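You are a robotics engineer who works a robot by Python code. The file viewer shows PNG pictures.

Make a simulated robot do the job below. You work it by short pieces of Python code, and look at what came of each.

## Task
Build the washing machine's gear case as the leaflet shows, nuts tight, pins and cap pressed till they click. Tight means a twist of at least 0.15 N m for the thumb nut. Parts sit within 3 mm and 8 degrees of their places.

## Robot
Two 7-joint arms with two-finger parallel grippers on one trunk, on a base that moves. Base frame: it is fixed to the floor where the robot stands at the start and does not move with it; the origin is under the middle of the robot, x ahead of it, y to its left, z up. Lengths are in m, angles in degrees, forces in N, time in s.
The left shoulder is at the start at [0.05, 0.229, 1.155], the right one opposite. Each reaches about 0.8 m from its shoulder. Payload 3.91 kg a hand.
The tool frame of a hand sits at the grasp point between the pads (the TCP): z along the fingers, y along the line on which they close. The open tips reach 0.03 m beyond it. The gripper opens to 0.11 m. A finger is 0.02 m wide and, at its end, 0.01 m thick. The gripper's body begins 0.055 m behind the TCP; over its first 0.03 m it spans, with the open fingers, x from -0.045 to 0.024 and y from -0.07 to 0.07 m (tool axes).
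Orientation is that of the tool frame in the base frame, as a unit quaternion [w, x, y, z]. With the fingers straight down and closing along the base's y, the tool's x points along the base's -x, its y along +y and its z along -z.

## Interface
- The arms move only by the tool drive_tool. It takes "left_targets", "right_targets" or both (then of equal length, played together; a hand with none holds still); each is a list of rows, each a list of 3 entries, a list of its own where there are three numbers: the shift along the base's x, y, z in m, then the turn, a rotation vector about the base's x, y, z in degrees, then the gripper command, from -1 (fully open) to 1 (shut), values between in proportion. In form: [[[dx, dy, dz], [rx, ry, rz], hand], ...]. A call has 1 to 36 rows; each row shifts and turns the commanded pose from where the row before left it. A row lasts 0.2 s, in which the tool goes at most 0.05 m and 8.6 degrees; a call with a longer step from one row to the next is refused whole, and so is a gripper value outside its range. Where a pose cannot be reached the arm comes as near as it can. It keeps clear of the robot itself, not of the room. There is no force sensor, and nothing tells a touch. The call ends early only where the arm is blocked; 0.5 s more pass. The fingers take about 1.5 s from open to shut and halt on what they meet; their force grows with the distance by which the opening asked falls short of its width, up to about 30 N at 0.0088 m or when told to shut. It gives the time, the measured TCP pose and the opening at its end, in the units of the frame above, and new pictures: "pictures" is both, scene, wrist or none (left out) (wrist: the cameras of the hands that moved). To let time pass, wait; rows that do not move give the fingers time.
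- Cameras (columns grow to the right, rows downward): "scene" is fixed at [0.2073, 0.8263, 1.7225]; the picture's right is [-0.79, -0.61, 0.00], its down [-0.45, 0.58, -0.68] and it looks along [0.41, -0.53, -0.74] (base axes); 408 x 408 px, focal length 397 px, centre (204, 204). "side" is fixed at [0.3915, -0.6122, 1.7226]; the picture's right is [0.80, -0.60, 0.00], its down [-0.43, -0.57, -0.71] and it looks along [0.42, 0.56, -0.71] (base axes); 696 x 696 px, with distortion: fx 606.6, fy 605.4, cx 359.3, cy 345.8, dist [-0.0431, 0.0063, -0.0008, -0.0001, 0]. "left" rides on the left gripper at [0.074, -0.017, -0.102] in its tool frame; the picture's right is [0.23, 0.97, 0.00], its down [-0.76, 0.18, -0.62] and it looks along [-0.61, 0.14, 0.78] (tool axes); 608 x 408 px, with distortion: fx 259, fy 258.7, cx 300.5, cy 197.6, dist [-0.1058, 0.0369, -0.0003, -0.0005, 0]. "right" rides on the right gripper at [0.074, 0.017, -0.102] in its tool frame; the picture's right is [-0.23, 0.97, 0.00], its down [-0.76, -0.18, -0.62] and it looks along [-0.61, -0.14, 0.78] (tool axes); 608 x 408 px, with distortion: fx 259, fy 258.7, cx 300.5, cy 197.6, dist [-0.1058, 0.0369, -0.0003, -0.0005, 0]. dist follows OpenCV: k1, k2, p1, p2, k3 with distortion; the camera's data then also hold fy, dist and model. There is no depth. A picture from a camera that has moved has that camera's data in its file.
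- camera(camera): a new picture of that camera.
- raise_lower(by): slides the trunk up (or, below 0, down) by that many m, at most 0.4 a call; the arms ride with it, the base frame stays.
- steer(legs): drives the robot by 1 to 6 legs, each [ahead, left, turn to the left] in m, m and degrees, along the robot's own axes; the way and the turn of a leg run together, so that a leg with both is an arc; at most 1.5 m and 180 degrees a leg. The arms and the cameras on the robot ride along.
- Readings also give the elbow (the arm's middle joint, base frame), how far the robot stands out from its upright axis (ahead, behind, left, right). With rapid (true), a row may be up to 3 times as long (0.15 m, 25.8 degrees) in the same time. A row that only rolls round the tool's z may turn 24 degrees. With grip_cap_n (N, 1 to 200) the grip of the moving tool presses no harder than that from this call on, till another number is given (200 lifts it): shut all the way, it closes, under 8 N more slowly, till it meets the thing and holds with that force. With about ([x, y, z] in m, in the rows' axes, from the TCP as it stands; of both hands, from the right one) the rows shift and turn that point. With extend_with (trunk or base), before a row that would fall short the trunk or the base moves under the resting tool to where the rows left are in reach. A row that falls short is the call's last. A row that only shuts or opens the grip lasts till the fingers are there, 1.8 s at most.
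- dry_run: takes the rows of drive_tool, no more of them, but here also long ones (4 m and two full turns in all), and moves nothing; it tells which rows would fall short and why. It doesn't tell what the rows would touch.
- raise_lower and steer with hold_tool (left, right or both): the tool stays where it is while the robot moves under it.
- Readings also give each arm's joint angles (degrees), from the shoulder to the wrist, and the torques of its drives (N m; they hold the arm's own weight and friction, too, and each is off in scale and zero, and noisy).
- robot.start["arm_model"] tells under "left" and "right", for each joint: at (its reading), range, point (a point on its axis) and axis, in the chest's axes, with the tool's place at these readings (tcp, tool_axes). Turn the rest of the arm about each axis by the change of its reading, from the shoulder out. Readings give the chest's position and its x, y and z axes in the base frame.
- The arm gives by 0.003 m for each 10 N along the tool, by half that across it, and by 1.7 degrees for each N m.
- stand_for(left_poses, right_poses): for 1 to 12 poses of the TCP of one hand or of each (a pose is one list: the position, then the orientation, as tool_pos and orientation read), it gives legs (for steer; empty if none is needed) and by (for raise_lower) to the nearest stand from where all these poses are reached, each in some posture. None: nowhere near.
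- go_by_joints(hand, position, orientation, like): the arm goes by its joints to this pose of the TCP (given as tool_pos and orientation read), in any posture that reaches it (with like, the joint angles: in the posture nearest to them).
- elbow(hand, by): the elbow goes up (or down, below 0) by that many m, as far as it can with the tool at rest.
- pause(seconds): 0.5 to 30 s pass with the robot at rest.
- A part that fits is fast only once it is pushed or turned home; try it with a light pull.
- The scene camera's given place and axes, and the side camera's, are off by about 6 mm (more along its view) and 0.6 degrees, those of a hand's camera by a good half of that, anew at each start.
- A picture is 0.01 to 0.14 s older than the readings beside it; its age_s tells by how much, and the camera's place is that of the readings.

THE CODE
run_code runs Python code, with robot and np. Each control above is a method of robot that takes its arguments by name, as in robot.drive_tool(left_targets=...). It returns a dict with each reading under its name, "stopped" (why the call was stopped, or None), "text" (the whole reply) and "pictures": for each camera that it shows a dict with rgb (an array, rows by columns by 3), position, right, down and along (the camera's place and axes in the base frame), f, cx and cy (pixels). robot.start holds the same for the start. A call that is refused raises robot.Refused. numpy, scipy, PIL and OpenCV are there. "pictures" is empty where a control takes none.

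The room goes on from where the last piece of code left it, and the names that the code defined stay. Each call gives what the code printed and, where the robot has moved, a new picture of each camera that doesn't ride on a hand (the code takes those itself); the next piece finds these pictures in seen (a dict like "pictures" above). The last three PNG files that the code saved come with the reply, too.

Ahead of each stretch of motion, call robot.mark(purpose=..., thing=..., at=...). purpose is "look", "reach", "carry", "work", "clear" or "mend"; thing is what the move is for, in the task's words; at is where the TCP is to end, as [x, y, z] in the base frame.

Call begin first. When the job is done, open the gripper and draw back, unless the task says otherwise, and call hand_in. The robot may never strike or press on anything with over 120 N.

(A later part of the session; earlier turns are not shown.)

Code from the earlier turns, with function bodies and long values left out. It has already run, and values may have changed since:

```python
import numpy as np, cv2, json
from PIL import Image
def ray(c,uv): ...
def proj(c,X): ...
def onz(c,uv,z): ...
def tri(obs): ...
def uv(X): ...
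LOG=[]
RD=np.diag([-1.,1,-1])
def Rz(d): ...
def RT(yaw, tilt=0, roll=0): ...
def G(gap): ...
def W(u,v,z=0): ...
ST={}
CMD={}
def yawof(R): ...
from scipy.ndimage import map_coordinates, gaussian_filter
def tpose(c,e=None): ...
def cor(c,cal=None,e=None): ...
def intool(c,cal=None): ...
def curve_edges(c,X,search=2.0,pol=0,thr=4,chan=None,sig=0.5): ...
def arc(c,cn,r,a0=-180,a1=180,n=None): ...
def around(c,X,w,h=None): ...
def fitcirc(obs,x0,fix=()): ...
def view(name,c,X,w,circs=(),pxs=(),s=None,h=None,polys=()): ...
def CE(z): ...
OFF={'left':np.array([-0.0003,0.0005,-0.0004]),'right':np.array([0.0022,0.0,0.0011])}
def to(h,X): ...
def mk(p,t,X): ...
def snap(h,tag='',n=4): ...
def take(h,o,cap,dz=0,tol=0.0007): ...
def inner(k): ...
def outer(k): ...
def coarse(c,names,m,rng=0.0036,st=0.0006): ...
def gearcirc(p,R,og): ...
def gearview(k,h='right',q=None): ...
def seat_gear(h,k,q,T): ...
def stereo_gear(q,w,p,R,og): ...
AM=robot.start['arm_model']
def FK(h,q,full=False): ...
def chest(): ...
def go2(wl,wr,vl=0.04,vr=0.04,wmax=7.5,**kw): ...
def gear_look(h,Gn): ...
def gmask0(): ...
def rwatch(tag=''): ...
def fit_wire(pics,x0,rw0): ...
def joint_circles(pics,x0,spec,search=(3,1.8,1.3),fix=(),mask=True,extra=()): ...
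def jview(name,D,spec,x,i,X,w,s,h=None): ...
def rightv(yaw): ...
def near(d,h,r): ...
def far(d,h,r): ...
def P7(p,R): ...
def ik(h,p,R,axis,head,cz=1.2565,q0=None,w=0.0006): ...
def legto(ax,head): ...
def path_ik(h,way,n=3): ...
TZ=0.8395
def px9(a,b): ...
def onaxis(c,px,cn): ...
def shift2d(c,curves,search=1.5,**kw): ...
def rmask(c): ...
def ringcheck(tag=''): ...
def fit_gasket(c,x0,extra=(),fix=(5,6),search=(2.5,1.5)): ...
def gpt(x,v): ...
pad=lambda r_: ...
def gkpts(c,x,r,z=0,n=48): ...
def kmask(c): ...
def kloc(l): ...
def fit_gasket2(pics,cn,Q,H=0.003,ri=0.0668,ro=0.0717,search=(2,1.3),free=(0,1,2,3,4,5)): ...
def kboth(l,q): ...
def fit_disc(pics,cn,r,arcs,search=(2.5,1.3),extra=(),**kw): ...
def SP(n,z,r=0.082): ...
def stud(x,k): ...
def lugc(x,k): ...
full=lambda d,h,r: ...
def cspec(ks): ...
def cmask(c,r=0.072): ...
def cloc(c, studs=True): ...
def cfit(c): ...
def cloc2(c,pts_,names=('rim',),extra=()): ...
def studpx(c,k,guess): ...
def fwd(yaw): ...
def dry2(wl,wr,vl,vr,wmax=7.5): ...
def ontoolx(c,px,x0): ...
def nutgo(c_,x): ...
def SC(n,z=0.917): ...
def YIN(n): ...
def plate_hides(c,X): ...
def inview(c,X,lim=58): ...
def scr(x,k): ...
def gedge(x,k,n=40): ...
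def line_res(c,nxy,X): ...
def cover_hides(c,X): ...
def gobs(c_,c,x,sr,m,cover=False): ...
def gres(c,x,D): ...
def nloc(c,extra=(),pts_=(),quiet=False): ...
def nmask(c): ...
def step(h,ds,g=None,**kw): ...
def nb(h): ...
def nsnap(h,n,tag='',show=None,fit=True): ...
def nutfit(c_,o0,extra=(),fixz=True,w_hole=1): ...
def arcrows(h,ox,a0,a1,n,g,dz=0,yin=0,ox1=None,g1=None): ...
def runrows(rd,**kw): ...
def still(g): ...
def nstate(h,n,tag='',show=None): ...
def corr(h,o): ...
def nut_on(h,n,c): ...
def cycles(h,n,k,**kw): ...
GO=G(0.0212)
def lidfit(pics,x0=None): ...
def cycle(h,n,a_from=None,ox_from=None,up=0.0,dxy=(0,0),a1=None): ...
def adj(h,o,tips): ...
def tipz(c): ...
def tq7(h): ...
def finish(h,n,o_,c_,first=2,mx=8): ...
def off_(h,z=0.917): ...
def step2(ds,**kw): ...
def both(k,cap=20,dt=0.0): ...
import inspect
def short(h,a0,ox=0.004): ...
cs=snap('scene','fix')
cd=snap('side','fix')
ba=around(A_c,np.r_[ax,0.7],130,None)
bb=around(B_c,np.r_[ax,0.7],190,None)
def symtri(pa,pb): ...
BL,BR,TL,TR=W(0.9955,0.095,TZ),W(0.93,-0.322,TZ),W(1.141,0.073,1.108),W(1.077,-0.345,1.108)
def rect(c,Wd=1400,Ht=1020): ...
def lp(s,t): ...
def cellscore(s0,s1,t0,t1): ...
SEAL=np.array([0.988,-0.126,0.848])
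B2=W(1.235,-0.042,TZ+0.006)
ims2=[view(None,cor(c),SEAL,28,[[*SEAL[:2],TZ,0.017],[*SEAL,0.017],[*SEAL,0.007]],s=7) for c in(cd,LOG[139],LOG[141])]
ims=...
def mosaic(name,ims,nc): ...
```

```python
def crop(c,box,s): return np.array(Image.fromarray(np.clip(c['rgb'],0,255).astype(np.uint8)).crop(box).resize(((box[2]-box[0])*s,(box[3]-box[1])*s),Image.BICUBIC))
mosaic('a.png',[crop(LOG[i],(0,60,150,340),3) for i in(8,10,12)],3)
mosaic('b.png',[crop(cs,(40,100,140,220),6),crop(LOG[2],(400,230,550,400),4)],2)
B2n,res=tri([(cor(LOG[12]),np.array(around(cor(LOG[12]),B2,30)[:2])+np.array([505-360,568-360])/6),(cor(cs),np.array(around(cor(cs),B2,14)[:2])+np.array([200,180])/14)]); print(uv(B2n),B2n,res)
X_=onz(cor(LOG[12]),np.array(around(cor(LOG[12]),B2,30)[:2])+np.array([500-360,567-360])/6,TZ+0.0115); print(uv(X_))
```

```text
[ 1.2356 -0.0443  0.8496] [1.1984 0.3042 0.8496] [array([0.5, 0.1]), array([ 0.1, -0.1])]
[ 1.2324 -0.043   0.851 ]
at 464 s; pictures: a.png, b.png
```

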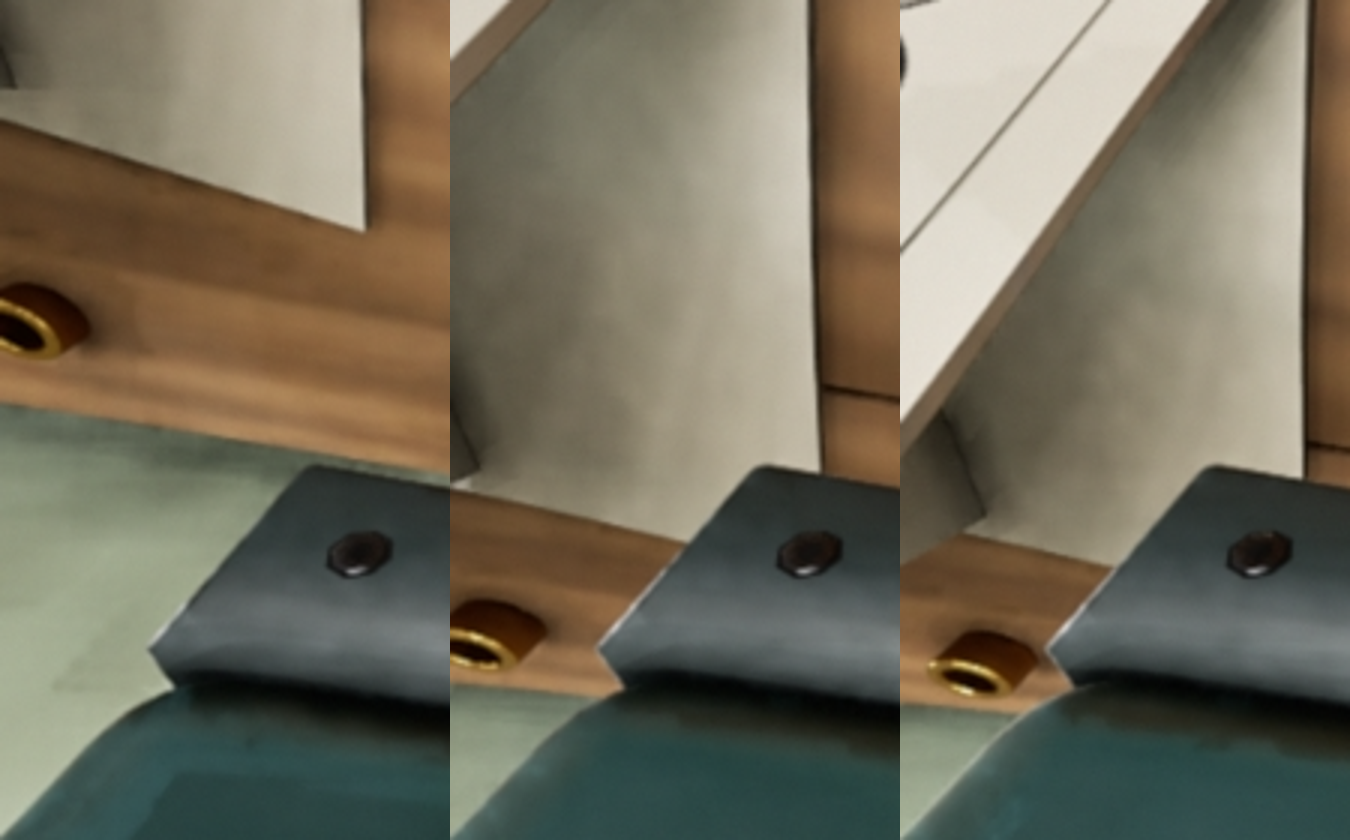

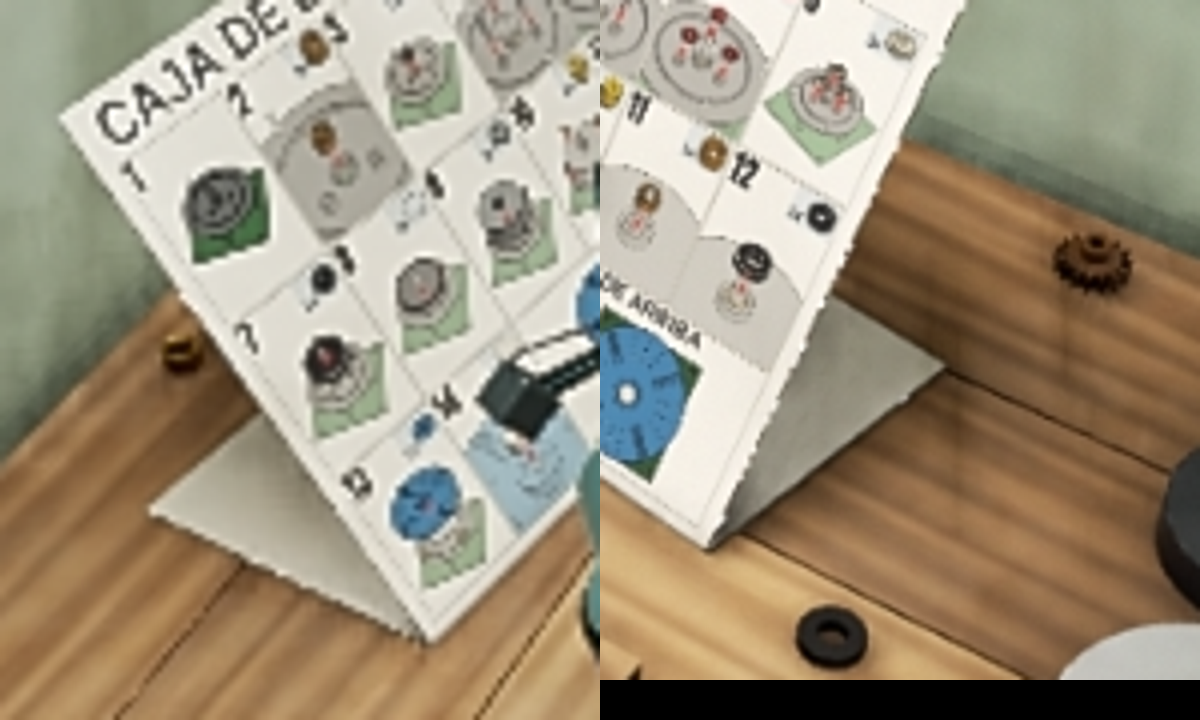

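```python
for i,px in((8,(17/3,60+88/3)),(10,((478-450)/3,60+470/3)),(12,((987-900)/3,60+517/3)),(12,((945-900)/3,60+410/3))):
    print(i,uv(onz(cor(LOG[i]),px,TZ+0.002)).round(3))
print('foot corner',uv(onz(cor(LOG[8]),(366/3,60+232/3),TZ+0.001)).round(3),'foot rear edge',uv(onz(cor(LOG[8]),(1,60+118/3),TZ+0.001)).round(3))
print('table back',uv(onz(cor(LOG[8]),(1,60+403/3),TZ)).round(3),uv(onz(cor(LOG[8]),(110,60+450/3),TZ)).round(3))
# the prop's rear edge in LOG12: a ray through a point of it, cut with the plane v = prop's side
o_,v_=ray(cor(LOG[12]),(1,60+565/3)); a_=uv(o_); b_=uv(o_+v_)-a_
for vv in(-0.03,-0.04,-0.05): print(vv,(a_+b_*(vv-a_[1])/b_[1]).round(3))
```

```text
8 [ 1.156 -0.017  0.842]
10 [ 1.158 -0.017  0.842]
12 [ 1.158 -0.017  0.842]
12 [ 1.119 -0.009  0.842]
foot corner [1.181 0.063 0.84 ] foot rear edge [ 1.166 -0.025  0.84 ]
table back [ 1.276 -0.078  0.84 ] [1.273 0.032 0.84 ]
-0.03 [ 1.167 -0.03   0.853]
-0.04 [ 1.177 -0.04   0.847]
-0.05 [ 1.188 -0.05   0.841]
at 464 s; pictures: none, as the robot has not moved
```

```python
c=LOG[10]; ct=intool(c)
for px in((207/2,430/2),(100/2,552/2),(945/2,543/2),(1012/2,660/2),(120/2,580/2),(1,680/2),(1100/2,814/2)):
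    o_,v_=ray(ct,px); print(np.round(px),[(x_,(o_+v_*(x_-o_[0])/v_[0]).round(4)) for x_ in(0.024,0.015)], (o_+v_*(-0.055-o_[2])/v_[2]).round(4))
mosaic('a.png',[crop(cd,(520,300,696,620),3),crop(cs,(0,0,160,240),4)],2)
view('b.png',cor(cs),CMD['right'][0]+[0,0,0.1],50,s=9)
```

```text
[104. 215.] [(0.024, array([ 0.024 , -0.0543, -0.0559])), (0.015, array([ 0.015 , -0.0609, -0.0481]))] [ 0.023 -0.055 -0.055]
[ 50. 276.] [(0.024, array([ 0.024 , -0.0546, -0.0741])), (0.015, array([ 0.015 , -0.0612, -0.0694]))] [-0.0125 -0.0815 -0.055 ]
[472. 272.] [(0.024, array([ 0.024 ,  0.0536, -0.056 ])), (0.015, array([ 0.015 ,  0.0653, -0.0483]))] [ 0.0228  0.0552 -0.055 ]
[506. 330.] [(0.024, array([ 0.024 ,  0.0534, -0.0746])), (0.015, array([ 0.015,  0.065, -0.07 ]))] [-0.0141  0.1025 -0.055 ]
[ 60. 290.] [(0.024, array([ 0.024 , -0.0509, -0.0767])), (0.015, array([ 0.015 , -0.057 , -0.0724]))] [-0.0215 -0.0815 -0.055 ]
[  1. 340.] [(0.024, array([ 0.024 , -0.0531, -0.0858])), (0.015, array([ 0.015 , -0.0595, -0.083 ]))] [-0.0765 -0.1248 -0.055 ]
[550. 407.] [(0.024, array([ 0.024 ,  0.0521, -0.0903])), (0.015, array([ 0.015 ,  0.0635, -0.0884]))] [-0.137  0.256 -0.055]
at 464 s; pictures: a.png, b.png
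```

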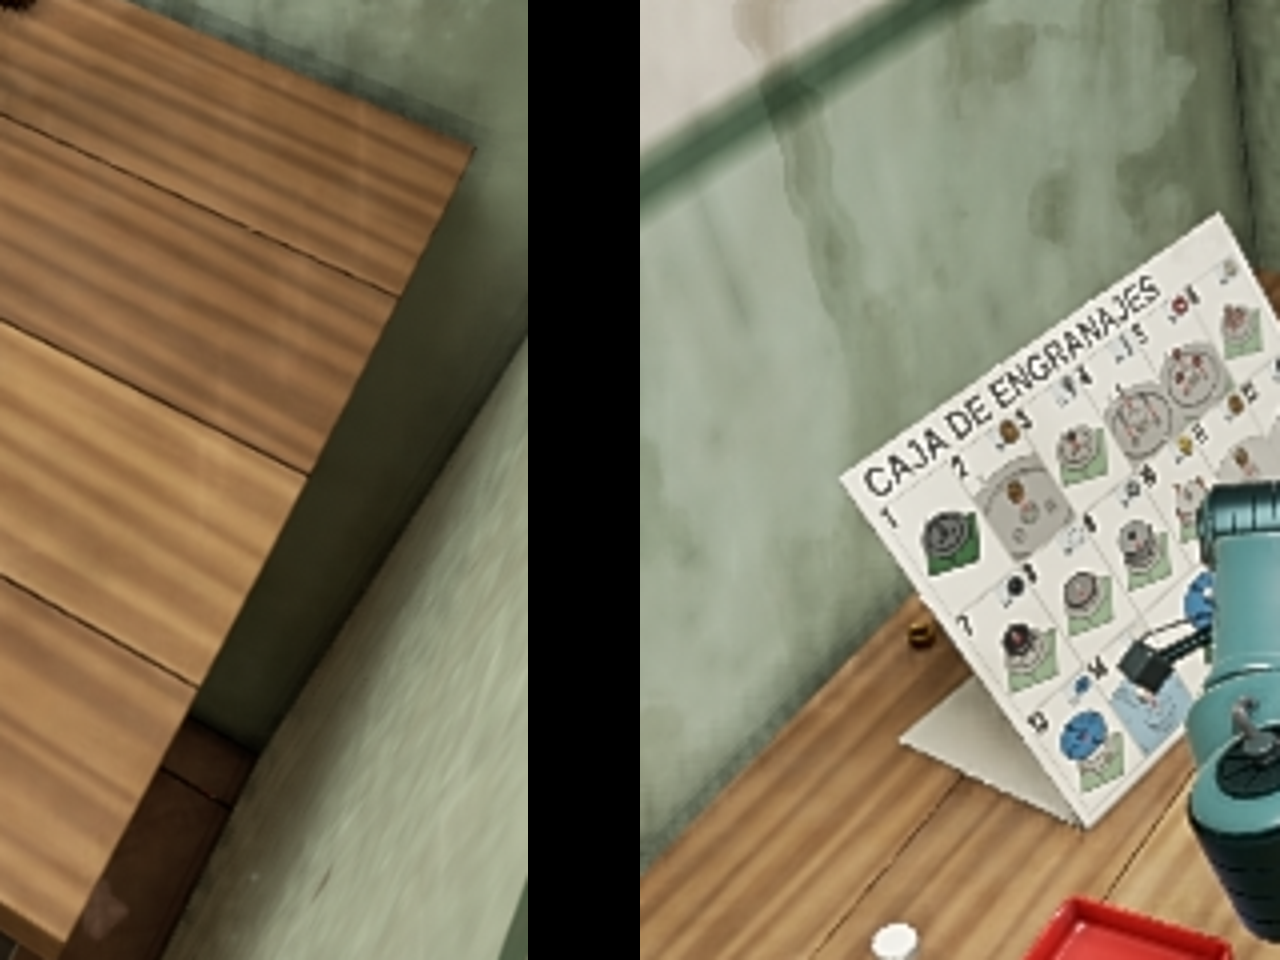

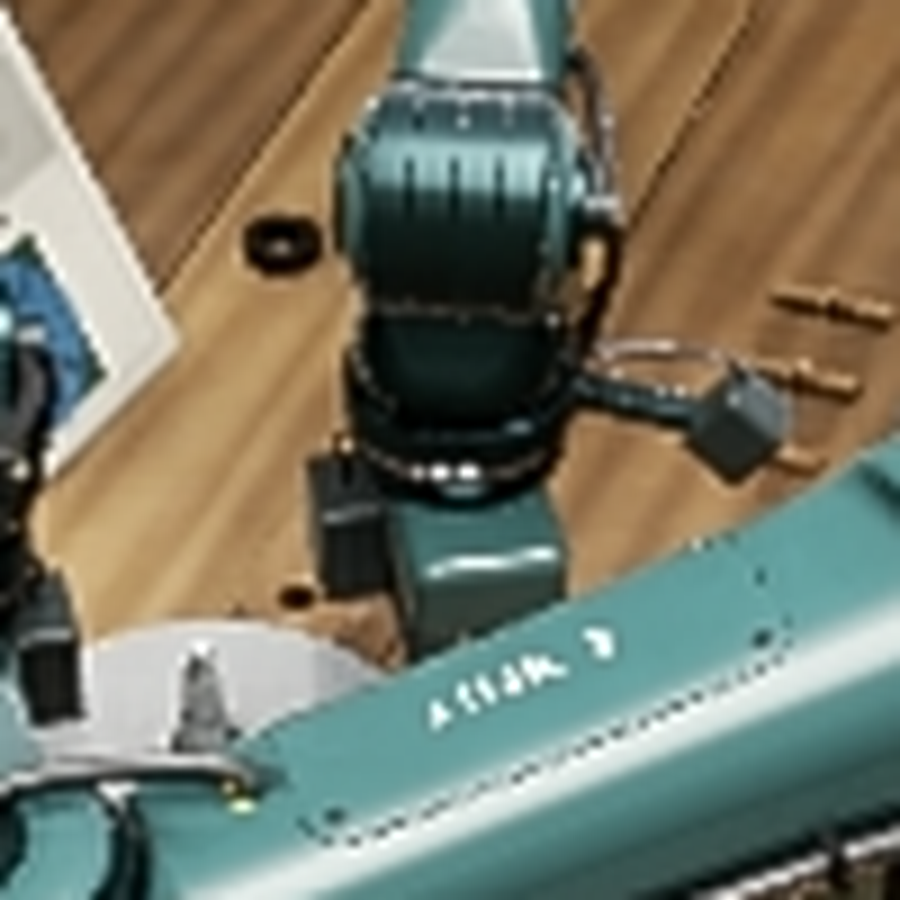

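```python
print('room corner at floor',uv(onz(cor(cd),(520+256/3,300+753/3),0)).round(3),'wall-floor',uv(onz(cor(cd),(520+192/3,300+717/3),0)).round(3),'table corner',uv(onz(cor(cd),(520+475/3,300+149/3),TZ)).round(3))
print('table back (scene)',uv(onz(cor(cs),(0.3,872/4),TZ)).round(3),uv(onz(cor(cs),((915-640)/4,598/4),TZ)).round(3))
# wall by matching the two fixed pictures on planes u = const
def wallimg(c,u,v0=-0.5,v1=0.35,z0=1.12,z1=1.32,n=(60,250)):
    vv,zz=np.meshgrid(np.linspace(v0,v1,n[1]),np.linspace(z1,z0,n[0])); X_=np.array([W(u,a,b) for a,b in zip(vv.ravel(),zz.ravel())]); q=(proj(cor(c),X_)-0.5).reshape(*n,2).astype(np.float32)
    g=c['rgb'].mean(-1).astype(np.float32); ok=(q[...,0]>2)&(q[...,1]>2)&(q[...,0]<g.shape[1]-3)&(q[...,1]<g.shape[0]-3)
    return cv2.remap(g,q[...,0],q[...,1],cv2.INTER_LINEAR),ok
for u in np.arange(1.27,1.35,0.01):
    a_,oa=wallimg(LOG[3],u,z0=1.0,z1=1.3); b_,ob=wallimg(LOG[2],u,z0=1.0,z1=1.3); ok=oa&ob
    da=gaussian_filter(a_,(2,1.2),order=(0,1)); db=gaussian_filter(b_,(2,1.2),order=(0,1)); ok=cv2.erode(ok.astype(np.uint8),np.ones((7,9)))>0; ok&=(abs(da)<4)&(abs(db)<4)
    print(round(u,3),round(np.corrcoef(da[ok],db[ok])[0,1],3),ok.sum())
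```

```text
room corner at floor [ 1.303 -0.792  0.   ] wall-floor [ 1.302 -0.724  0.   ] table corner [ 1.276 -0.706  0.84 ]
table back (scene) [1.278 0.248 0.84 ] [ 1.272 -0.089  0.84 ]
1.27 -0.095 7362
1.28 -0.076 7101
1.29 0.246 6876
1.3 0.712 6754
1.31 0.008 6412
1.32 -0.13 6207
1.33 -0.096 5983
1.34 -0.166 5703
1.35 -0.073 5463
at 464 s; pictures: none, as the robot has not moved
```

```python
B2=W(1.234,-0.0437,TZ+0.0075)
def bpts(R,p,gap):
    P_=[]
    for y in(-0.055,0,0.055):
        for x in(-0.025,0.024):
            for z in(-0.055,-0.08,-0.11): P_.append((x,y,z))
    for y in(-0.025,0.025):
        for z in(-0.065,-0.085,-0.12): P_.append((-0.045,y,z))
    for s in(-1,1):
        for x in(-0.0096,0.0096):
            for y,z in((gap/2,0.0297),(gap/2+0.0097,0.0297),(gap/2+0.014,0.002),(gap/2+0.014,-0.055)): P_.append((x,s*y,z))
    for d in itertools.product((-0.018,0.018),repeat=3): P_.append(np.array([0.082,-0.017,-0.11])+d)
    return p+np.array(P_)@R.T
import itertools
ex=(BR-BL)/np.linalg.norm(BR-BL); ey=(TL-BL); ey-=ex*(ey@ex); LH=np.linalg.norm(ey); ey/=LH; en=np.cross(ex,ey); LWd=np.linalg.norm(BR-BL)
def dbox(P_,o,axes,lo,hi): q=(P_-o)@np.array(axes).T; return np.linalg.norm(np.maximum(np.maximum(np.array(lo)-q,q-np.array(hi)),0),axis=1)
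eb=np.cross([0,0,1],ex)
def clear(P_,r=0):
    return dict(board=(dbox(P_,BL,(ex,ey,en),(0,0,-0.005),(LWd,LH,0.002))-r).min(),prop=(dbox(P_,W(1.158,-0.017,TZ),(ex,eb,[0,0,1]),(0,-0.04,0),(0.25,0,0.23))-r).min(),wall=(1.30-np.array([uv(x)[0] for x in P_])-r).min(),table=(P_[:,2]-TZ-r).min())
def armpts(h,q,axis,head,cz):
    Rb=Rz(head); o=np.array([axis[0],axis[1],cz])+Rb@np.array([-0.003,0,0]); a_,_=FK(h,q,True); a_=a_@Rb.T+o
    seg=lambda A,B,n:A+np.linspace(0,1,n)[:,None]*(B-A)
    return np.vstack([seg(a_[1],a_[3],10),seg(a_[3],a_[5],16),seg(a_[5],a_[5]+(a_[7]-a_[5])*0.4,4)]),a_
def fm(d): return {k:int(round(v*1000)) for k,v in d.items()}
def tilted(X,az,tl,back=0.022):
    R=RT(az+16.3+180,-tl); return np.array(X)-back*R[:,2],R
print(eb,uv(BL+eb)-uv(BL))
for az,tl in((-72,55),(-78,55),(-78,50),(-82,55),(-75,60)):
    p,R=tilted(B2,az,tl); print(az,tl,'hand',fm(clear(bpts(R,p,0.04))))
    for phi,au,av,cz in((60,0.42,0.15,1.11),(60,0.42,0.12,1.11),(60,0.42,0.15,1.15),(75,0.415,0.2,1.11)):
        AXF=W(au,av,0); q,e,el=ik('left',p,R,AXF,16.3-phi,cz,q0=[90,80,-90,40,-60,50,-60]); P_,a_=armpts('left',q,AXF,16.3-phi,cz)
        print('    ',phi,av,cz,q,e,'elbow',uv(el).round(2),'d',np.linalg.norm(a_[5]-a_[1]).round(3),fm(clear(P_,0.045)))
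```

```text
[ 0.9917  0.1283 -0.    ] [ 0.9879 -0.1552  0.    ]
-72 55 hand {'board': 91, 'prop': 9, 'wall': 29, 'table': -5}
     60 0.15 1.11 [ 65.  73. -84.  52. -29.  34. -71.] 0.0 elbow [0.95 0.28 1.06] d 0.566 {'board': 43, 'prop': 47, 'wall': 54, 'table': 44}
     60 0.12 1.11 [ 65.  77. -87.  54. -24.  35. -75.] 0.0 elbow [0.94 0.27 1.07] d 0.562 {'board': 42, 'prop': 49, 'wall': 54, 'table': 43}
     60 0.15 1.15 [ 57.  68. -79.  46. -24.  34. -78.] 0.0 elbow [0.94 0.27 1.08] d 0.577 {'board': 35, 'prop': 41, 'wall': 57, 'table': 39}
     75 0.2 1.11 [  71.   89. -104.   56.   -5.   31.  -84.] 0.0 elbow [0.95 0.27 1.1 ] d 0.557 {'board': 41, 'prop': 47, 'wall': 57, 'table': 38}
-78 55 hand {'board': 96, 'prop': 16, 'wall': 22, 'table': -5}
     60 0.15 1.11 [ 64.  69. -81.  43. -27.  44. -78.] 0.0 elbow [0.94 0.27 1.06] d 0.582 {'board': 47, 'prop': 52, 'wall': 44, 'table': 42}
     60 0.12 1.11 [ 63.  73. -84.  46. -23.  45. -82.] 0.0 elbow [0.94 0.26 1.06] d 0.577 {'board': 43, 'prop': 50, 'wall': 48, 'table': 35}
     60 0.15 1.15 [ 57.  64. -76.  36. -24.  45. -85.] 0.0 elbow [0.95 0.24 1.07] d 0.592 {'board': 41, 'prop': 50, 'wall': 46, 'table': 38}
     75 0.2 1.11 [ 65.  86. -98.  48.  -3.  41. -89.] 0.0 elbow [0.95 0.25 1.09] d 0.574 {'board': 47, 'prop': 54, 'wall': 45, 'table': 42}
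-78 50 hand {'board': 95, 'prop': 14, 'wall': 21, 'table': -5}
     60 0.15 1.11 [ 68.  68. -85.  43. -35.  46. -71.] 0.0 elbow [0.95 0.25 1.06] d 0.582 {'board': 35, 'prop': 42, 'wall': 47, 'table': 44}
     60 0.12 1.11 [ 68.  73. -86.  46. -32.  46. -74.] 0.0 elbow [0.95 0.24 1.07] d 0.577 {'board': 36, 'prop': 48, 'wall': 42, 'table': 54}
     60 0.15 1.15 [ 62.  64. -80.  36. -32.  46. -78.] 0.0 elbow [0.94 0.23 1.08] d 0.592 {'board': 32, 'prop': 48, 'wall': 42, 'table': 54}
     75 0.2 1.11 [ 68.  85. -98.  47. -16.  42. -78.] 0.0 elbow [0.96 0.25 1.09] d 0.575 {'board': 38, 'prop': 48, 'wall': 43, 'table': 46}
-82 55 hand {'board': 101, 'prop': 21, 'wall': 18, 'table': -5}
     60 0.15 1.11 [ 64.  66. -79.  36. -28.  52. -83.] 0.0 elbow [0.95 0.24 1.05] d 0.592 {'board': 49, 'prop': 57, 'wall': 38, 'table': 41}
     60 0.12 1.11 [ 63.  70. -81.  39. -24.  52. -85.] 0.0 elbow [0.94 0.23 1.06] d 0.588 {'board': 44, 'prop': 55, 'wall': 38, 'table': 41}
     60 0.15 1.15 [ 58.  59. -73.  25. -27.  54. -89.] 0.0 elbow [0.94 0.22 1.06] d 0.604 {'board': 38, 'prop': 57, 'wall': 37, 'table': 36}
     75 0.2 1.11 [ 60.  83. -93.  41.  -4.  48. -91.] 0.0 elbow [0.96 0.24 1.08] d 0.585 {'board': 50, 'prop': 60, 'wall': 37, 'table': 38}
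-75 60 hand {'board': 95, 'prop': 15, 'wall': 27, 'table': -5}
     60 0.15 1.11 [ 59.  71. -79.  48. -18.  38. -84.] 0.0 elbow [0.95 0.28 1.05] d 0.574 {'board': 52, 'prop': 49, 'wall': 54, 'table': 27}
     60 0.12 1.11 [ 59.  75. -82.  50. -12.  39. -88.] 0.0 elbow [0.94 0.27 1.06] d 0.57 {'board': 49, 'prop': 50, 'wall': 53, 'table': 30}
     60 0.15 1.15 [ 52.  66. -73.  41. -16.  40. -90.] 0.0 elbow [0.94 0.26 1.07] d 0.585 {'board': 47, 'prop': 49, 'wall': 55, 'table': 28}
     75 0.2 1.11 [  65.   87. -102.   52.   12.   36.  -99.] 0.0 elbow [0.95 0.26 1.09] d 0.566 {'board': 49, 'prop': 50, 'wall': 53, 'table': 29}
at 464 s; pictures: none, as the robot has not moved
```

```python
AXF=W(0.42,0.12,0); HF=16.3-60; CZF=1.11
def tilted(X,az,tl):
    """X: where the lower corner of the finger tips is to be"""
    R=RT(az+16.3+180,-tl); return np.array(X)-0.0297*R[:,2]+0.0096*R[:,0],R
def chk(name,h,p,R,q0):
    q,e,el=ik(h,p,R,AXF,HF,CZF,q0=q0); P_,a_=armpts(h,q,AXF,HF,CZF)
    print(name,q,e,'elbow',uv(el).round(2),'wrist',uv(a_[5]).round(2),'d',np.linalg.norm(a_[5]-a_[1]).round(3),'arm',fm(clear(P_,0.045)),'hand',fm(clear(bpts(R,p,0.04)))); return q
q=[80,80,-85,90,-50,50,-60]
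q=chk('travel','left',*tilted(W(0.98,0.24,0.98),-78,40),q)
q=chk('via','left',*tilted(W(1.17,0.17,0.92),-78,55),q)
q=chk('pre','left',*tilted(W(1.222,0.012,0.862),-78,55),q)
q=chk('grasp','left',*tilted(W(1.234,-0.0437,TZ+0.0035),-78,55),q)
q=chk('via','left',*tilted(W(1.17,0.17,0.92),-78,55),q)
q=chk('via2','left',*tilted(W(0.98,0.17,1.0),-100,55),q)
for az in(-110,-130,-150): q1=chk('place %d'%az,'left',*tilted(CE(0.951),az,55),q)
PU=np.array([0.767,0.686,0.856]); CAP=np.array([0.946,0.529,0.851])
for y in(30,60,120,150): q2=chk('puls %d'%y,'left',PU+[0,0,0.02],RT(y),q1)
for y in(16,61,106): chk('puls place %d'%y,'left',CE(1.02),RT(y),q2)
for y in(16,61,106): chk('cap %d'%y,'left',CAP+[0,0,0.02],RT(y),q2)
for y in(20,-20,-50): chk('seal place %d'%y,'right',CE(0.981),RT(y),ST['right_joint angles'])
```

```text
travel [ 83. 147. -81. 115. -51.  66. -55.] 0.0 elbow [0.68 0.5  1.14] wrist [0.95 0.37 1.16] d 0.362 arm {'board': 244, 'prop': 328, 'wall': 292, 'table': 215} hand {'board': 157, 'prop': 265, 'wall': 272, 'table': 140}
via [  92.  112. -102.   72.  -33.   58.  -79.] 0.0 elbow [0.85 0.43 1.1 ] wrist [1.13 0.34 1.05] d 0.517 arm {'board': 165, 'prop': 251, 'wall': 108, 'table': 124} hand {'board': 106, 'prop': 166, 'wall': 87, 'table': 81}
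pre [  81.   85. -106.   57.  -16.   44.  -84.] 0.0 elbow [0.93 0.31 1.1 ] wrist [1.18 0.19 0.99] d 0.555 arm {'board': 84, 'prop': 104, 'wall': 57, 'table': 65} hand {'board': 69, 'prop': 39, 'wall': 35, 'table': 22}
grasp [  78.   74. -105.   47.  -12.   44.  -85.] 0.0 elbow [0.95 0.25 1.08] wrist [1.2  0.13 0.98] d 0.575 arm {'board': 44, 'prop': 54, 'wall': 44, 'table': 51} hand {'board': 92, 'prop': 16, 'wall': 23, 'table': 3}
via [ 74. 111. -94.  72. -20.  55. -86.] 0.0 elbow [0.85 0.42 1.13] wrist [1.13 0.34 1.05] d 0.517 arm {'board': 164, 'prop': 249, 'wall': 108, 'table': 127} hand {'board': 106, 'prop': 166, 'wall': 87, 'table': 81}
via2 [ 72. 135. -83. 106. -23.  68. -85.] 0.0 elbow [0.74 0.48 1.18] wrist [1.01 0.34 1.13] d 0.399 arm {'board': 186, 'prop': 271, 'wall': 244, 'table': 205} hand {'board': 100, 'prop': 199, 'wall': 244, 'table': 160}
place -110 [ 34. 124. -59. 144.  -5.  24. -96.] 1.187 elbow [0.83 0.39 1.25] wrist [0.86 0.15 1.08] d 0.227 arm {'board': 190, 'prop': 255, 'wall': 393, 'table': 157} hand {'board': 183, 'prop': 266, 'wall': 428, 'table': 111}
place -130 [ 71. 111. -81. 137. -41.  46. -69.] 0.0 elbow [0.85 0.42 1.14] wrist [0.89 0.12 1.09] d 0.261 arm {'board': 165, 'prop': 219, 'wall': 363, 'table': 157} hand {'board': 161, 'prop': 227, 'wall': 400, 'table': 111}
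place -150 [ 72. 100. -79. 126. -37.  64. -80.] 0.0 elbow [0.89 0.37 1.12] wrist [0.93 0.08 1.09] d 0.313 arm {'board': 124, 'prop': 163, 'wall': 323, 'table': 158} hand {'board': 142, 'prop': 206, 'wall': 386, 'table': 111}
puls 30 [  50.  147. -105.  110.  -64.   46. -159.] 0.0 elbow [0.7  0.45 1.27] wrist [0.93 0.44 1.07] d 0.383 arm {'board': 332, 'prop': 447, 'wall': 325, 'table': 106} hand {'board': 311, 'prop': 434, 'wall': 322, 'table': 7}
puls 60 [  50.  147. -105.  110.  -64.   46. -129.] 0.0 elbow [0.7  0.45 1.27] wrist [0.93 0.44 1.07] d 0.383 arm {'board': 332, 'prop': 447, 'wall': 325, 'table': 106} hand {'board': 303, 'prop': 431, 'wall': 315, 'table': 7}
puls 120 [  50.  147. -105.  110.  -64.   46.  -69.] 0.0 elbow [0.7  0.45 1.27] wrist [0.93 0.44 1.07] d 0.383 arm {'board': 332, 'prop': 447, 'wall': 325, 'table': 106} hand {'board': 275, 'prop': 388, 'wall': 312, 'table': 7}
puls 150 [  50.  147. -105.  110.  -64.   46.  -39.] 0.0 elbow [0.7  0.45 1.27] wrist [0.93 0.44 1.07] d 0.383 arm {'board': 332, 'prop': 447, 'wall': 325, 'table': 106} hand {'board': 288, 'prop': 400, 'wall': 277, 'table': 7}
puls place 16 [ -4. 147.  12. 136. -42.  55. -82.] 0.0 elbow [0.8  0.25 1.37] wrist [ 0.78 -0.01  1.21] d 0.266 arm {'board': 268, 'prop': 297, 'wall': 451, 'table': 226} hand {'board': 232, 'prop': 289, 'wall': 477, 'table': 151}
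puls place 61 [103.  69. -80. 136. -70. 102.  -6.] 0.0 elbow [0.95 0.23 1.14] wrist [ 0.78 -0.01  1.21] d 0.266 arm {'board': 191, 'prop': 246, 'wall': 306, 'table': 226} hand {'board': 219, 'prop': 277, 'wall': 465, 'table': 151}
puls place 106 [103.  69. -80. 136. -70. 102.  39.] 0.0 elbow [0.95 0.23 1.14] wrist [ 0.78 -0.01  1.21] d 0.266 arm {'board': 191, 'prop': 246, 'wall': 306, 'table': 226} hand {'board': 218, 'prop': 279, 'wall': 467, 'table': 151}
cap 16 [  48.  116.  -77.  101.  -76.   63. -137.] 0.0 elbow [0.85 0.41 1.19] wrist [1.05 0.24 1.06] d 0.419 arm {'board': 112, 'prop': 214, 'wall': 200, 'table': 96} hand {'board': 99, 'prop': 201, 'wall': 198, 'table': 2}
cap 61 [ 48. 116. -77. 101. -76.  63. -92.] 0.0 elbow [0.85 0.41 1.19] wrist [1.05 0.24 1.06] d 0.419 arm {'board': 112, 'prop': 214, 'wall': 200, 'table': 96} hand {'board': 75, 'prop': 192, 'wall': 187, 'table': 2}
cap 106 [ 48. 116. -77. 101. -76.  63. -47.] 0.0 elbow [0.85 0.41 1.19] wrist [1.05 0.24 1.06] d 0.419 arm {'board': 112, 'prop': 214, 'wall': 200, 'table': 96} hand {'board': 57, 'prop': 155, 'wall': 188, 'table': 2}
seal place 20 [ 103.  -23.  -90.   75.  -77.   80. -145.] 1.661 elbow [ 0.5  -0.2   1.17] wrist [ 0.75 -0.03  1.17] d 0.508 arm {'board': 263, 'prop': 309, 'wall': 496, 'table': 208} hand {'board': 212, 'prop': 287, 'wall': 475, 'table': 112}
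seal place -20 [ 103.  -23.  -90.   75.  -77.   80. -105.] 1.661 elbow [ 0.5  -0.2   1.17] wrist [ 0.75 -0.03  1.17] d 0.508 arm {'board': 263, 'prop': 309, 'wall': 496, 'table': 208} hand {'board': 206, 'prop': 285, 'wall': 469, 'table': 112}
seal place -50 [103. -23. -90.  75. -77.  80. -75.] 1.661 elbow [ 0.5  -0.2   1.17] wrist [ 0.75 -0.03  1.17] d 0.508 arm {'board': 263, 'prop': 309, 'wall': 496, 'table': 208} hand {'board': 199, 'prop': 277, 'wall': 461, 'table': 112}
at 464 s; pictures: none, as the robot has not moved
```

```python
for phi,au,av in((35,0.455,0.05),(42,0.443,0.07)):
    AXF=W(au,av,0); HF=16.3-phi; CZF=1.10; print('---',phi,au,av)
    q=[80,80,-85,90,-50,50,-60]
    q=chk('travel','left',*tilted(W(0.98,0.24,0.98),-78,40),q)
    q=chk('via','left',*tilted(W(1.15,0.14,0.92),-78,55),q)
    q=chk('pre','left',*tilted(W(1.222,0.012,0.862),-78,55),q)
    q=chk('grasp','left',*tilted(W(1.234,-0.0437,TZ+0.0035),-78,55),q)
    q=chk('via2','left',*tilted(W(0.98,0.17,1.0),-100,55),q)
    for az in(-130,-145): q1=chk('place %d'%az,'left',*tilted(CE(0.951),az,55),q)
    q2=chk('puls','left',PU+[0,0,0.02],RT(60),q1)
    chk('puls place','left',CE(1.02),RT(16),q1)
    chk('cap','left',CAP+[0,0,0.02],RT(16),q2)
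    chk('seal place','right',CE(0.981),RT(10),ST['right_joint angles'])
```

```text
--- 35 0.455 0.05
travel [ 82. 117. -75. 113. -54.  68. -50.] 0.0 elbow [0.69 0.52 1.12] wrist [0.95 0.37 1.15] d 0.37 arm {'board': 242, 'prop': 326, 'wall': 291, 'table': 212} hand {'board': 157, 'prop': 265, 'wall': 272, 'table': 140}
via [ 73.  84. -80.  77. -39.  54. -70.] 0.0 elbow [0.84 0.43 1.09] wrist [1.11 0.31 1.05] d 0.502 arm {'board': 129, 'prop': 216, 'wall': 128, 'table': 122} hand {'board': 73, 'prop': 134, 'wall': 107, 'table': 81}
pre [ 74.  56. -82.  49. -41.  52. -73.] 0.0 elbow [0.91 0.31 1.05] wrist [1.19 0.19 1.  ] d 0.572 arm {'board': 84, 'prop': 105, 'wall': 55, 'table': 69} hand {'board': 69, 'prop': 39, 'wall': 35, 'table': 22}
grasp [ 74.  44. -82.  36. -40.  52. -75.] 0.0 elbow [0.92 0.24 1.04] wrist [1.2  0.13 0.98] d 0.592 arm {'board': 44, 'prop': 57, 'wall': 43, 'table': 50} hand {'board': 92, 'prop': 16, 'wall': 23, 'table': 3}
via2 [ 80. 105. -76. 104. -35.  72. -73.] 0.0 elbow [0.75 0.49 1.11] wrist [1.01 0.34 1.14] d 0.407 arm {'board': 187, 'prop': 270, 'wall': 246, 'table': 207} hand {'board': 100, 'prop': 199, 'wall': 244, 'table': 160}
place -130 [ 77.  82. -79. 133. -48.  53. -59.] 0.0 elbow [0.85 0.42 1.09] wrist [0.89 0.13 1.09] d 0.28 arm {'board': 167, 'prop': 221, 'wall': 363, 'table': 160} hand {'board': 161, 'prop': 227, 'wall': 400, 'table': 111}
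place -145 [ 78.  73. -80. 124. -43.  66. -70.] 0.0 elbow [0.87 0.39 1.08] wrist [0.92 0.09 1.08] d 0.322 arm {'board': 133, 'prop': 176, 'wall': 333, 'table': 155} hand {'board': 147, 'prop': 210, 'wall': 389, 'table': 111}
puls [  61.  126.  -85.  110.  -80.   67. -119.] 0.0 elbow [0.66 0.51 1.18] wrist [0.93 0.44 1.07] d 0.383 arm {'board': 333, 'prop': 447, 'wall': 328, 'table': 107} hand {'board': 303, 'prop': 431, 'wall': 315, 'table': 7}
puls place [106.  45. -82. 131. -69.  97. -57.] 0.0 elbow [0.93 0.25 1.17] wrist [ 0.78 -0.01  1.21] d 0.289 arm {'board': 228, 'prop': 273, 'wall': 329, 'table': 216} hand {'board': 232, 'prop': 289, 'wall': 477, 'table': 151}
cap [  71.   86.  -77.   97.  -92.   84. -135.] 0.0 elbow [0.84 0.44 1.09] wrist [1.06 0.24 1.06] d 0.434 arm {'board': 110, 'prop': 212, 'wall': 198, 'table': 100} hand {'board': 99, 'prop': 201, 'wall': 198, 'table': 2}
seal place [ 101.   -9.  -86.   93.  -79.   92. -106.] 0.0 elbow [ 0.65 -0.28  1.16] wrist [ 0.78 -0.01  1.17] d 0.449 arm {'board': 251, 'prop': 293, 'wall': 478, 'table': 211} hand {'board': 216, 'prop': 290, 'wall': 474, 'table': 112}
--- 42 0.443 0.07
travel [ 81. 125. -76. 114. -52.  67. -51.] 0.0 elbow [0.69 0.52 1.13] wrist [0.95 0.37 1.15] d 0.366 arm {'board': 239, 'prop': 323, 'wall': 290, 'table': 211} hand {'board': 157, 'prop': 265, 'wall': 272, 'table': 140}
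via [ 75.  92. -84.  79. -35.  52. -72.] 0.0 elbow [0.84 0.43 1.1 ] wrist [1.12 0.31 1.05] d 0.496 arm {'board': 125, 'prop': 212, 'wall': 127, 'table': 127} hand {'board': 73, 'prop': 134, 'wall': 107, 'table': 81}
pre [ 74.  64. -85.  52. -36.  49. -74.] 0.0 elbow [0.93 0.31 1.06] wrist [1.19 0.18 1.  ] d 0.566 arm {'board': 81, 'prop': 100, 'wall': 54, 'table': 71} hand {'board': 69, 'prop': 39, 'wall': 35, 'table': 22}
grasp [ 74.  53. -85.  41. -36.  49. -76.] 0.0 elbow [0.93 0.26 1.04] wrist [1.2  0.13 0.98] d 0.585 arm {'board': 43, 'prop': 53, 'wall': 44, 'table': 54} hand {'board': 92, 'prop': 16, 'wall': 23, 'table': 3}
via2 [ 80. 113. -78. 105. -33.  71. -74.] 0.0 elbow [0.75 0.5  1.12] wrist [1.01 0.34 1.13] d 0.403 arm {'board': 184, 'prop': 269, 'wall': 244, 'table': 205} hand {'board': 100, 'prop': 199, 'wall': 244, 'table': 160}
place -130 [ 77.  89. -81. 135. -47.  51. -60.] 0.0 elbow [0.85 0.43 1.1 ] wrist [0.89 0.12 1.08] d 0.271 arm {'board': 168, 'prop': 223, 'wall': 368, 'table': 155} hand {'board': 161, 'prop': 227, 'wall': 400, 'table': 111}
place -145 [ 78.  81. -81. 126. -42.  64. -71.] 0.0 elbow [0.88 0.39 1.09] wrist [0.92 0.09 1.08] d 0.313 arm {'board': 134, 'prop': 178, 'wall': 335, 'table': 153} hand {'board': 147, 'prop': 210, 'wall': 389, 'table': 111}
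puls [  59.  133.  -89.  111.  -77.   62. -120.] 0.0 elbow [0.67 0.5  1.2 ] wrist [0.93 0.44 1.07] d 0.379 arm {'board': 329, 'prop': 444, 'wall': 326, 'table': 106} hand {'board': 303, 'prop': 431, 'wall': 315, 'table': 7}
puls place [106.  51. -82. 132. -69.  98. -55.] 0.0 elbow [0.94 0.25 1.16] wrist [ 0.78 -0.01  1.21] d 0.285 arm {'board': 218, 'prop': 266, 'wall': 321, 'table': 216} hand {'board': 232, 'prop': 289, 'wall': 477, 'table': 151}
cap [  67.   95.  -76.   99.  -90.   81. -134.] 0.0 elbow [0.84 0.44 1.11] wrist [1.05 0.24 1.06] d 0.427 arm {'board': 115, 'prop': 217, 'wall': 200, 'table': 100} hand {'board': 99, 'prop': 201, 'wall': 198, 'table': 2}
seal place [ 100.  -14.  -86.   86.  -80.   92. -115.] 0.0 elbow [ 0.6  -0.25  1.15] wrist [ 0.78 -0.01  1.17] d 0.473 arm {'board': 249, 'prop': 293, 'wall': 477, 'table': 207} hand {'board': 216, 'prop': 290, 'wall': 474, 'table': 112}
at 464 s; pictures: none, as the robot has not moved
```

```python
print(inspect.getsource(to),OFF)
print('front edge',[uv(onz(cor(cs),np.array(ba[:2])+np.array(p_)/4,TZ)).round(3) for p_ in((278,345),(215,507),(100,765),(3,990))],uv(onz(cor(cd),np.array(bb[:2])+np.array((1130,420))/3,TZ)).round(3))
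AXF=W(0.448,0.06,0); HF=16.3-38; CZF=1.10
def atE(p,R):
    x0,y0,h0=ST['robot x, y, heading']; Q=Rz(h0-HF); return np.array([x0,y0,0])+Q@(p-AXF)+[0,0,ST['chest position'][2]-CZF],Q@R
LT=atE(*tilted(W(1.02,0.19,0.97),-78,55)); RTv=atE(W(0.72,-0.17,1.0),RT(16)); print(uv(LT[0]),uv(RTv[0]),yawof(RTv[1]))
pl=CMD['left'][0]-0.018*fwd(YIN('bl')); pr=CMD['right'][0]-0.018*fwd(YIN('fr'))
SEALP=np.array([0.9882,-0.1262,0])
wl=[(pl+[0,0,0.016],None,None),(pl+[0,0.02,0.075],RT(YIN('bl')-20),G(0.03)),(*LT,G(0.042))]
wr=[(pr+[0,0,0.016],None,GO),(pr+[0.005,-0.02,0.055],RT(40),G(0.03)),(to('right',SEALP+[0,0,0.945]),RT(16),G(0.05)),(to('right',SEALP+[0,0,0.878]),None,None)]
g_=CMD['right'][2]; CMD['right'][2]=GO
print(dry2(wl,wr,[0.012,0.03,0.04],[0.012,0.03,0.045,0.02])); path_ik('left',wl); path_ik('right',wr)
CMD['right'][2]=g_
```

```text
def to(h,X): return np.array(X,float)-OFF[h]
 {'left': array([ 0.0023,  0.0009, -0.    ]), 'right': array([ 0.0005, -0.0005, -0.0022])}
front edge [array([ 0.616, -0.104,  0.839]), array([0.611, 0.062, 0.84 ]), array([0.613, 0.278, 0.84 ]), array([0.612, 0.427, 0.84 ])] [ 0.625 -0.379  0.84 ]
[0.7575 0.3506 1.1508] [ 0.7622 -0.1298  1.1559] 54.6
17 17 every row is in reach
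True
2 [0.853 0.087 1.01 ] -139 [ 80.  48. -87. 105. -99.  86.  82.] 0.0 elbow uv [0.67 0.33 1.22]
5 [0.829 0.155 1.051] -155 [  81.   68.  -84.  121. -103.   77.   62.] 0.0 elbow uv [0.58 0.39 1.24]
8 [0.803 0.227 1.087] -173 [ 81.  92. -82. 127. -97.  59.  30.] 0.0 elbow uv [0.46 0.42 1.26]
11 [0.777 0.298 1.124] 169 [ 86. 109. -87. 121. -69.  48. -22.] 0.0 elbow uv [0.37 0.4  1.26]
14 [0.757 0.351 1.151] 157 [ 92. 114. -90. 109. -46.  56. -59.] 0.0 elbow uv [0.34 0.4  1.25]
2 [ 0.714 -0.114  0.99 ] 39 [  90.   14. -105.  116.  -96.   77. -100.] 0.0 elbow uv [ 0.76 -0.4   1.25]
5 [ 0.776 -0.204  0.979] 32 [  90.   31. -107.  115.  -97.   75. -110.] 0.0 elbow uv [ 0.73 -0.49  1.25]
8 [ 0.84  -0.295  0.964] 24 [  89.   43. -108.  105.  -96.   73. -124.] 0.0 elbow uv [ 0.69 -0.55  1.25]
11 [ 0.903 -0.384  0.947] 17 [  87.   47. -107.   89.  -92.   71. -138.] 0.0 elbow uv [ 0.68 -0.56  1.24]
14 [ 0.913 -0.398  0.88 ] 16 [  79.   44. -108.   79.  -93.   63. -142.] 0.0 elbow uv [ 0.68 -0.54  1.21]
at 464 s; pictures: scene, side
```

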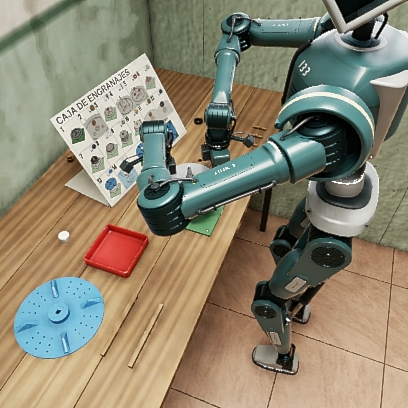

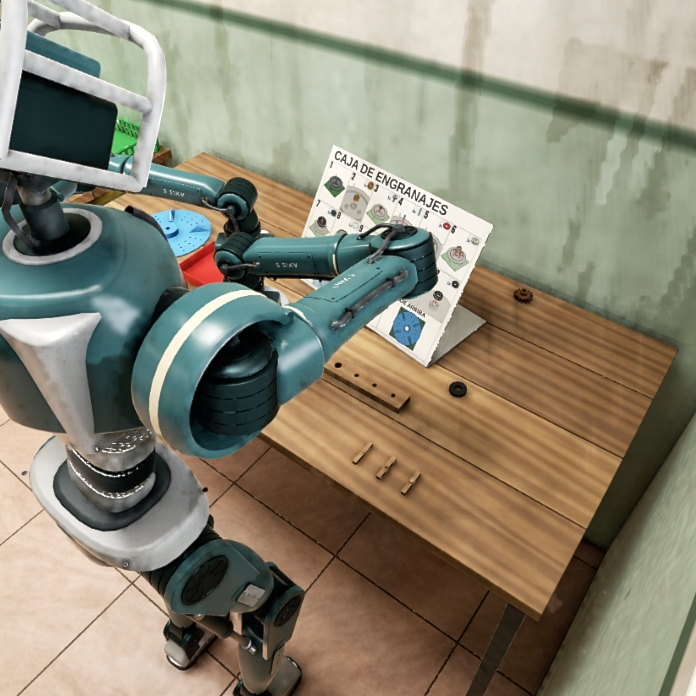

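```python
mk('clear','thumb nuts',CMD['right'][0]); runrows({'right':[still(GO)]})
mk('reach','seal',SEALP+[0,0,0.878]); go2(wl,wr,[0.012,0.03,0.04],[0.012,0.03,0.045,0.02])
c=snap('right','seal_at'); cl_=snap('left','travel'); print(c['i'],ST['left_elbow'],ST['right_elbow'],ST['left_joint angles'])
spec=[(lambda x:((x[0],x[1],x[2]),x[3]),far,dict(thr=6)),(lambda x:((x[0],x[1],TZ+0.0005),x[3]),near,dict(thr=6))]
x,e,D=joint_circles([c['i'],139,141],[*SEALP[:2],0.848,0.017],spec); print(x,e)
x1,e,D=joint_circles([c['i']],x,spec,fix=(2,)); print(x1,e)
jview('a.png',D,spec,x1,c['i'],x1[:3],90,5)
p,R=tpose(c); o=RD@R.T@(x1[:3]-p); print('in tool',o,'tips',p[2]-0.0297)
```

```text
left t=468.6 pos [0.6291 0.5493 1.1494] uv [0.758  0.3507] err_mm [ 0.5  0.2 -1.4] rot_err [-0.2  -0.02 -0.02] yaw 156.9 gap 0.0409 q [95.4, 114.7, -92.7, 109.2, -47.2, 56.8, -58.0] stop None
right t=468.6 pos [ 0.9869 -0.1259  0.8812] uv [ 0.9119 -0.3978] err_mm [-0.8 -0.2  1. ] rot_err [ 0.23  0.03 -0.13] yaw 15.9 gap 0.0499 q [79.6, 44.0, -108.5, 79.9, -93.2, 63.4, -141.5] stop None
280 [0.2166, 0.4804, 1.2436] [0.8147, -0.335, 1.2056] [95.4, 114.7, -92.7, 109.2, -47.2, 56.8, -58.0]
[ 0.9888 -0.1262  0.8457  0.0175] 0.20918096965476668
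[ 0.9889 -0.1263  0.8457  0.0175] 0.1165431976421048
in tool [ 0.0013 -0.0008 -0.0351] tips 0.8511503533995644
at 469 s; pictures: scene, side, a.png
```

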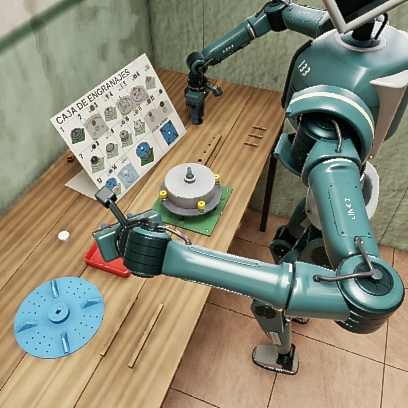

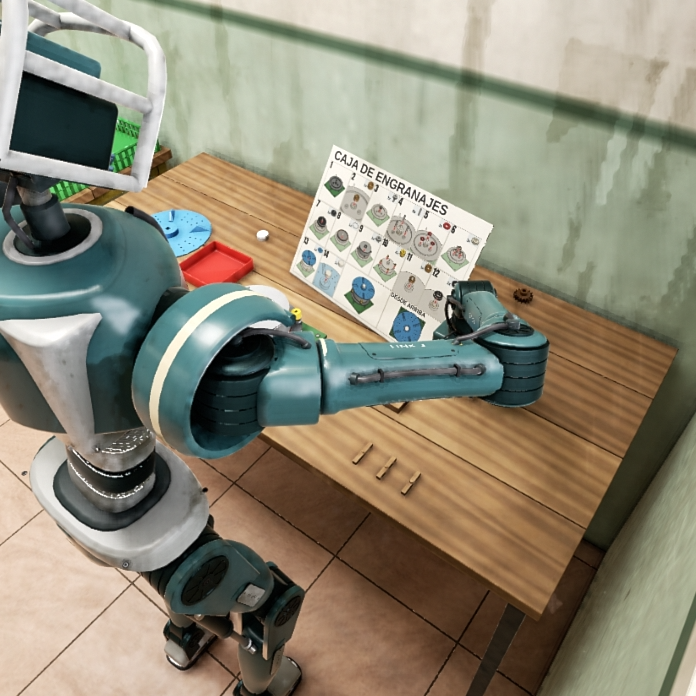

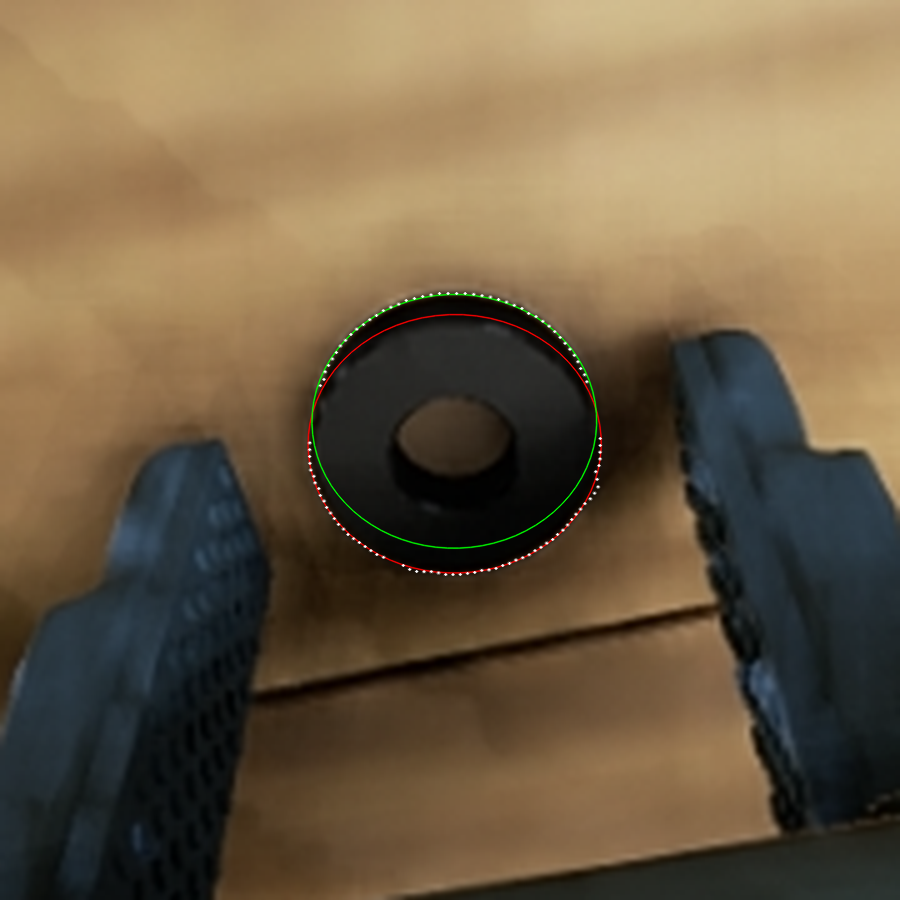

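```python
cc=cor(c)
pb=curve_edges(cc,arc(cc,[*x1[:2],TZ],0.0074,110,250),2.5,thr=5); pt=curve_edges(cc,arc(cc,[*x1[:2],0.8475],0.0074,-55,55),2.5,thr=5); pt2=curve_edges(cc,arc(cc,[*x1[:2],0.8475],0.0074,110,250),2,thr=2.5)
print('bottom hole',fitcirc([(cc,pb)],[*x1[:2],TZ,0.0074],fix=(0,1,2)),'top hole',fitcirc([(cc,np.vstack([pt,pt2]))],[*x1[:2],0.8475,0.0074],fix=(0,1)))
take('right',o,12,dz=(TZ+0.0014)-(p[2]-0.0297))
c=snap('right','seal_grip'); p,R=tpose(c); print('tips',p[2]-0.0297)
x2,e,D=joint_circles([c['i']],x1,spec,fix=(2,3)); print(x2,e,RD@R.T@(x2[:3]-p))
jview('a.png',D,spec,x2,c['i'],x2[:3],70,6);
```

```text
bottom hole (array([ 0.9889, -0.1263,  0.8395,  0.0069]), 0.14267323340293606) top hole (array([ 0.9889, -0.1263,  0.8469,  0.0077]), 0.6790810941067393)
right t=470.5 pos [ 0.988  -0.1264  0.8692] uv [ 0.9128 -0.3986] err_mm [-1.2 -0.3 -0.8] rot_err [ 0.11  0.02 -0.13] yaw 15.9 gap 0.0336 q [78.3, 43.2, -108.5, 78.0, -93.3, 62.3, -142.2] stop None
tips 0.8394776353759653
[ 0.988  -0.1268  0.8457  0.0175] 0.12347143857288534 [-0.0004 -0.0001 -0.0234]
at 471 s; pictures: scene, side, a.png
```

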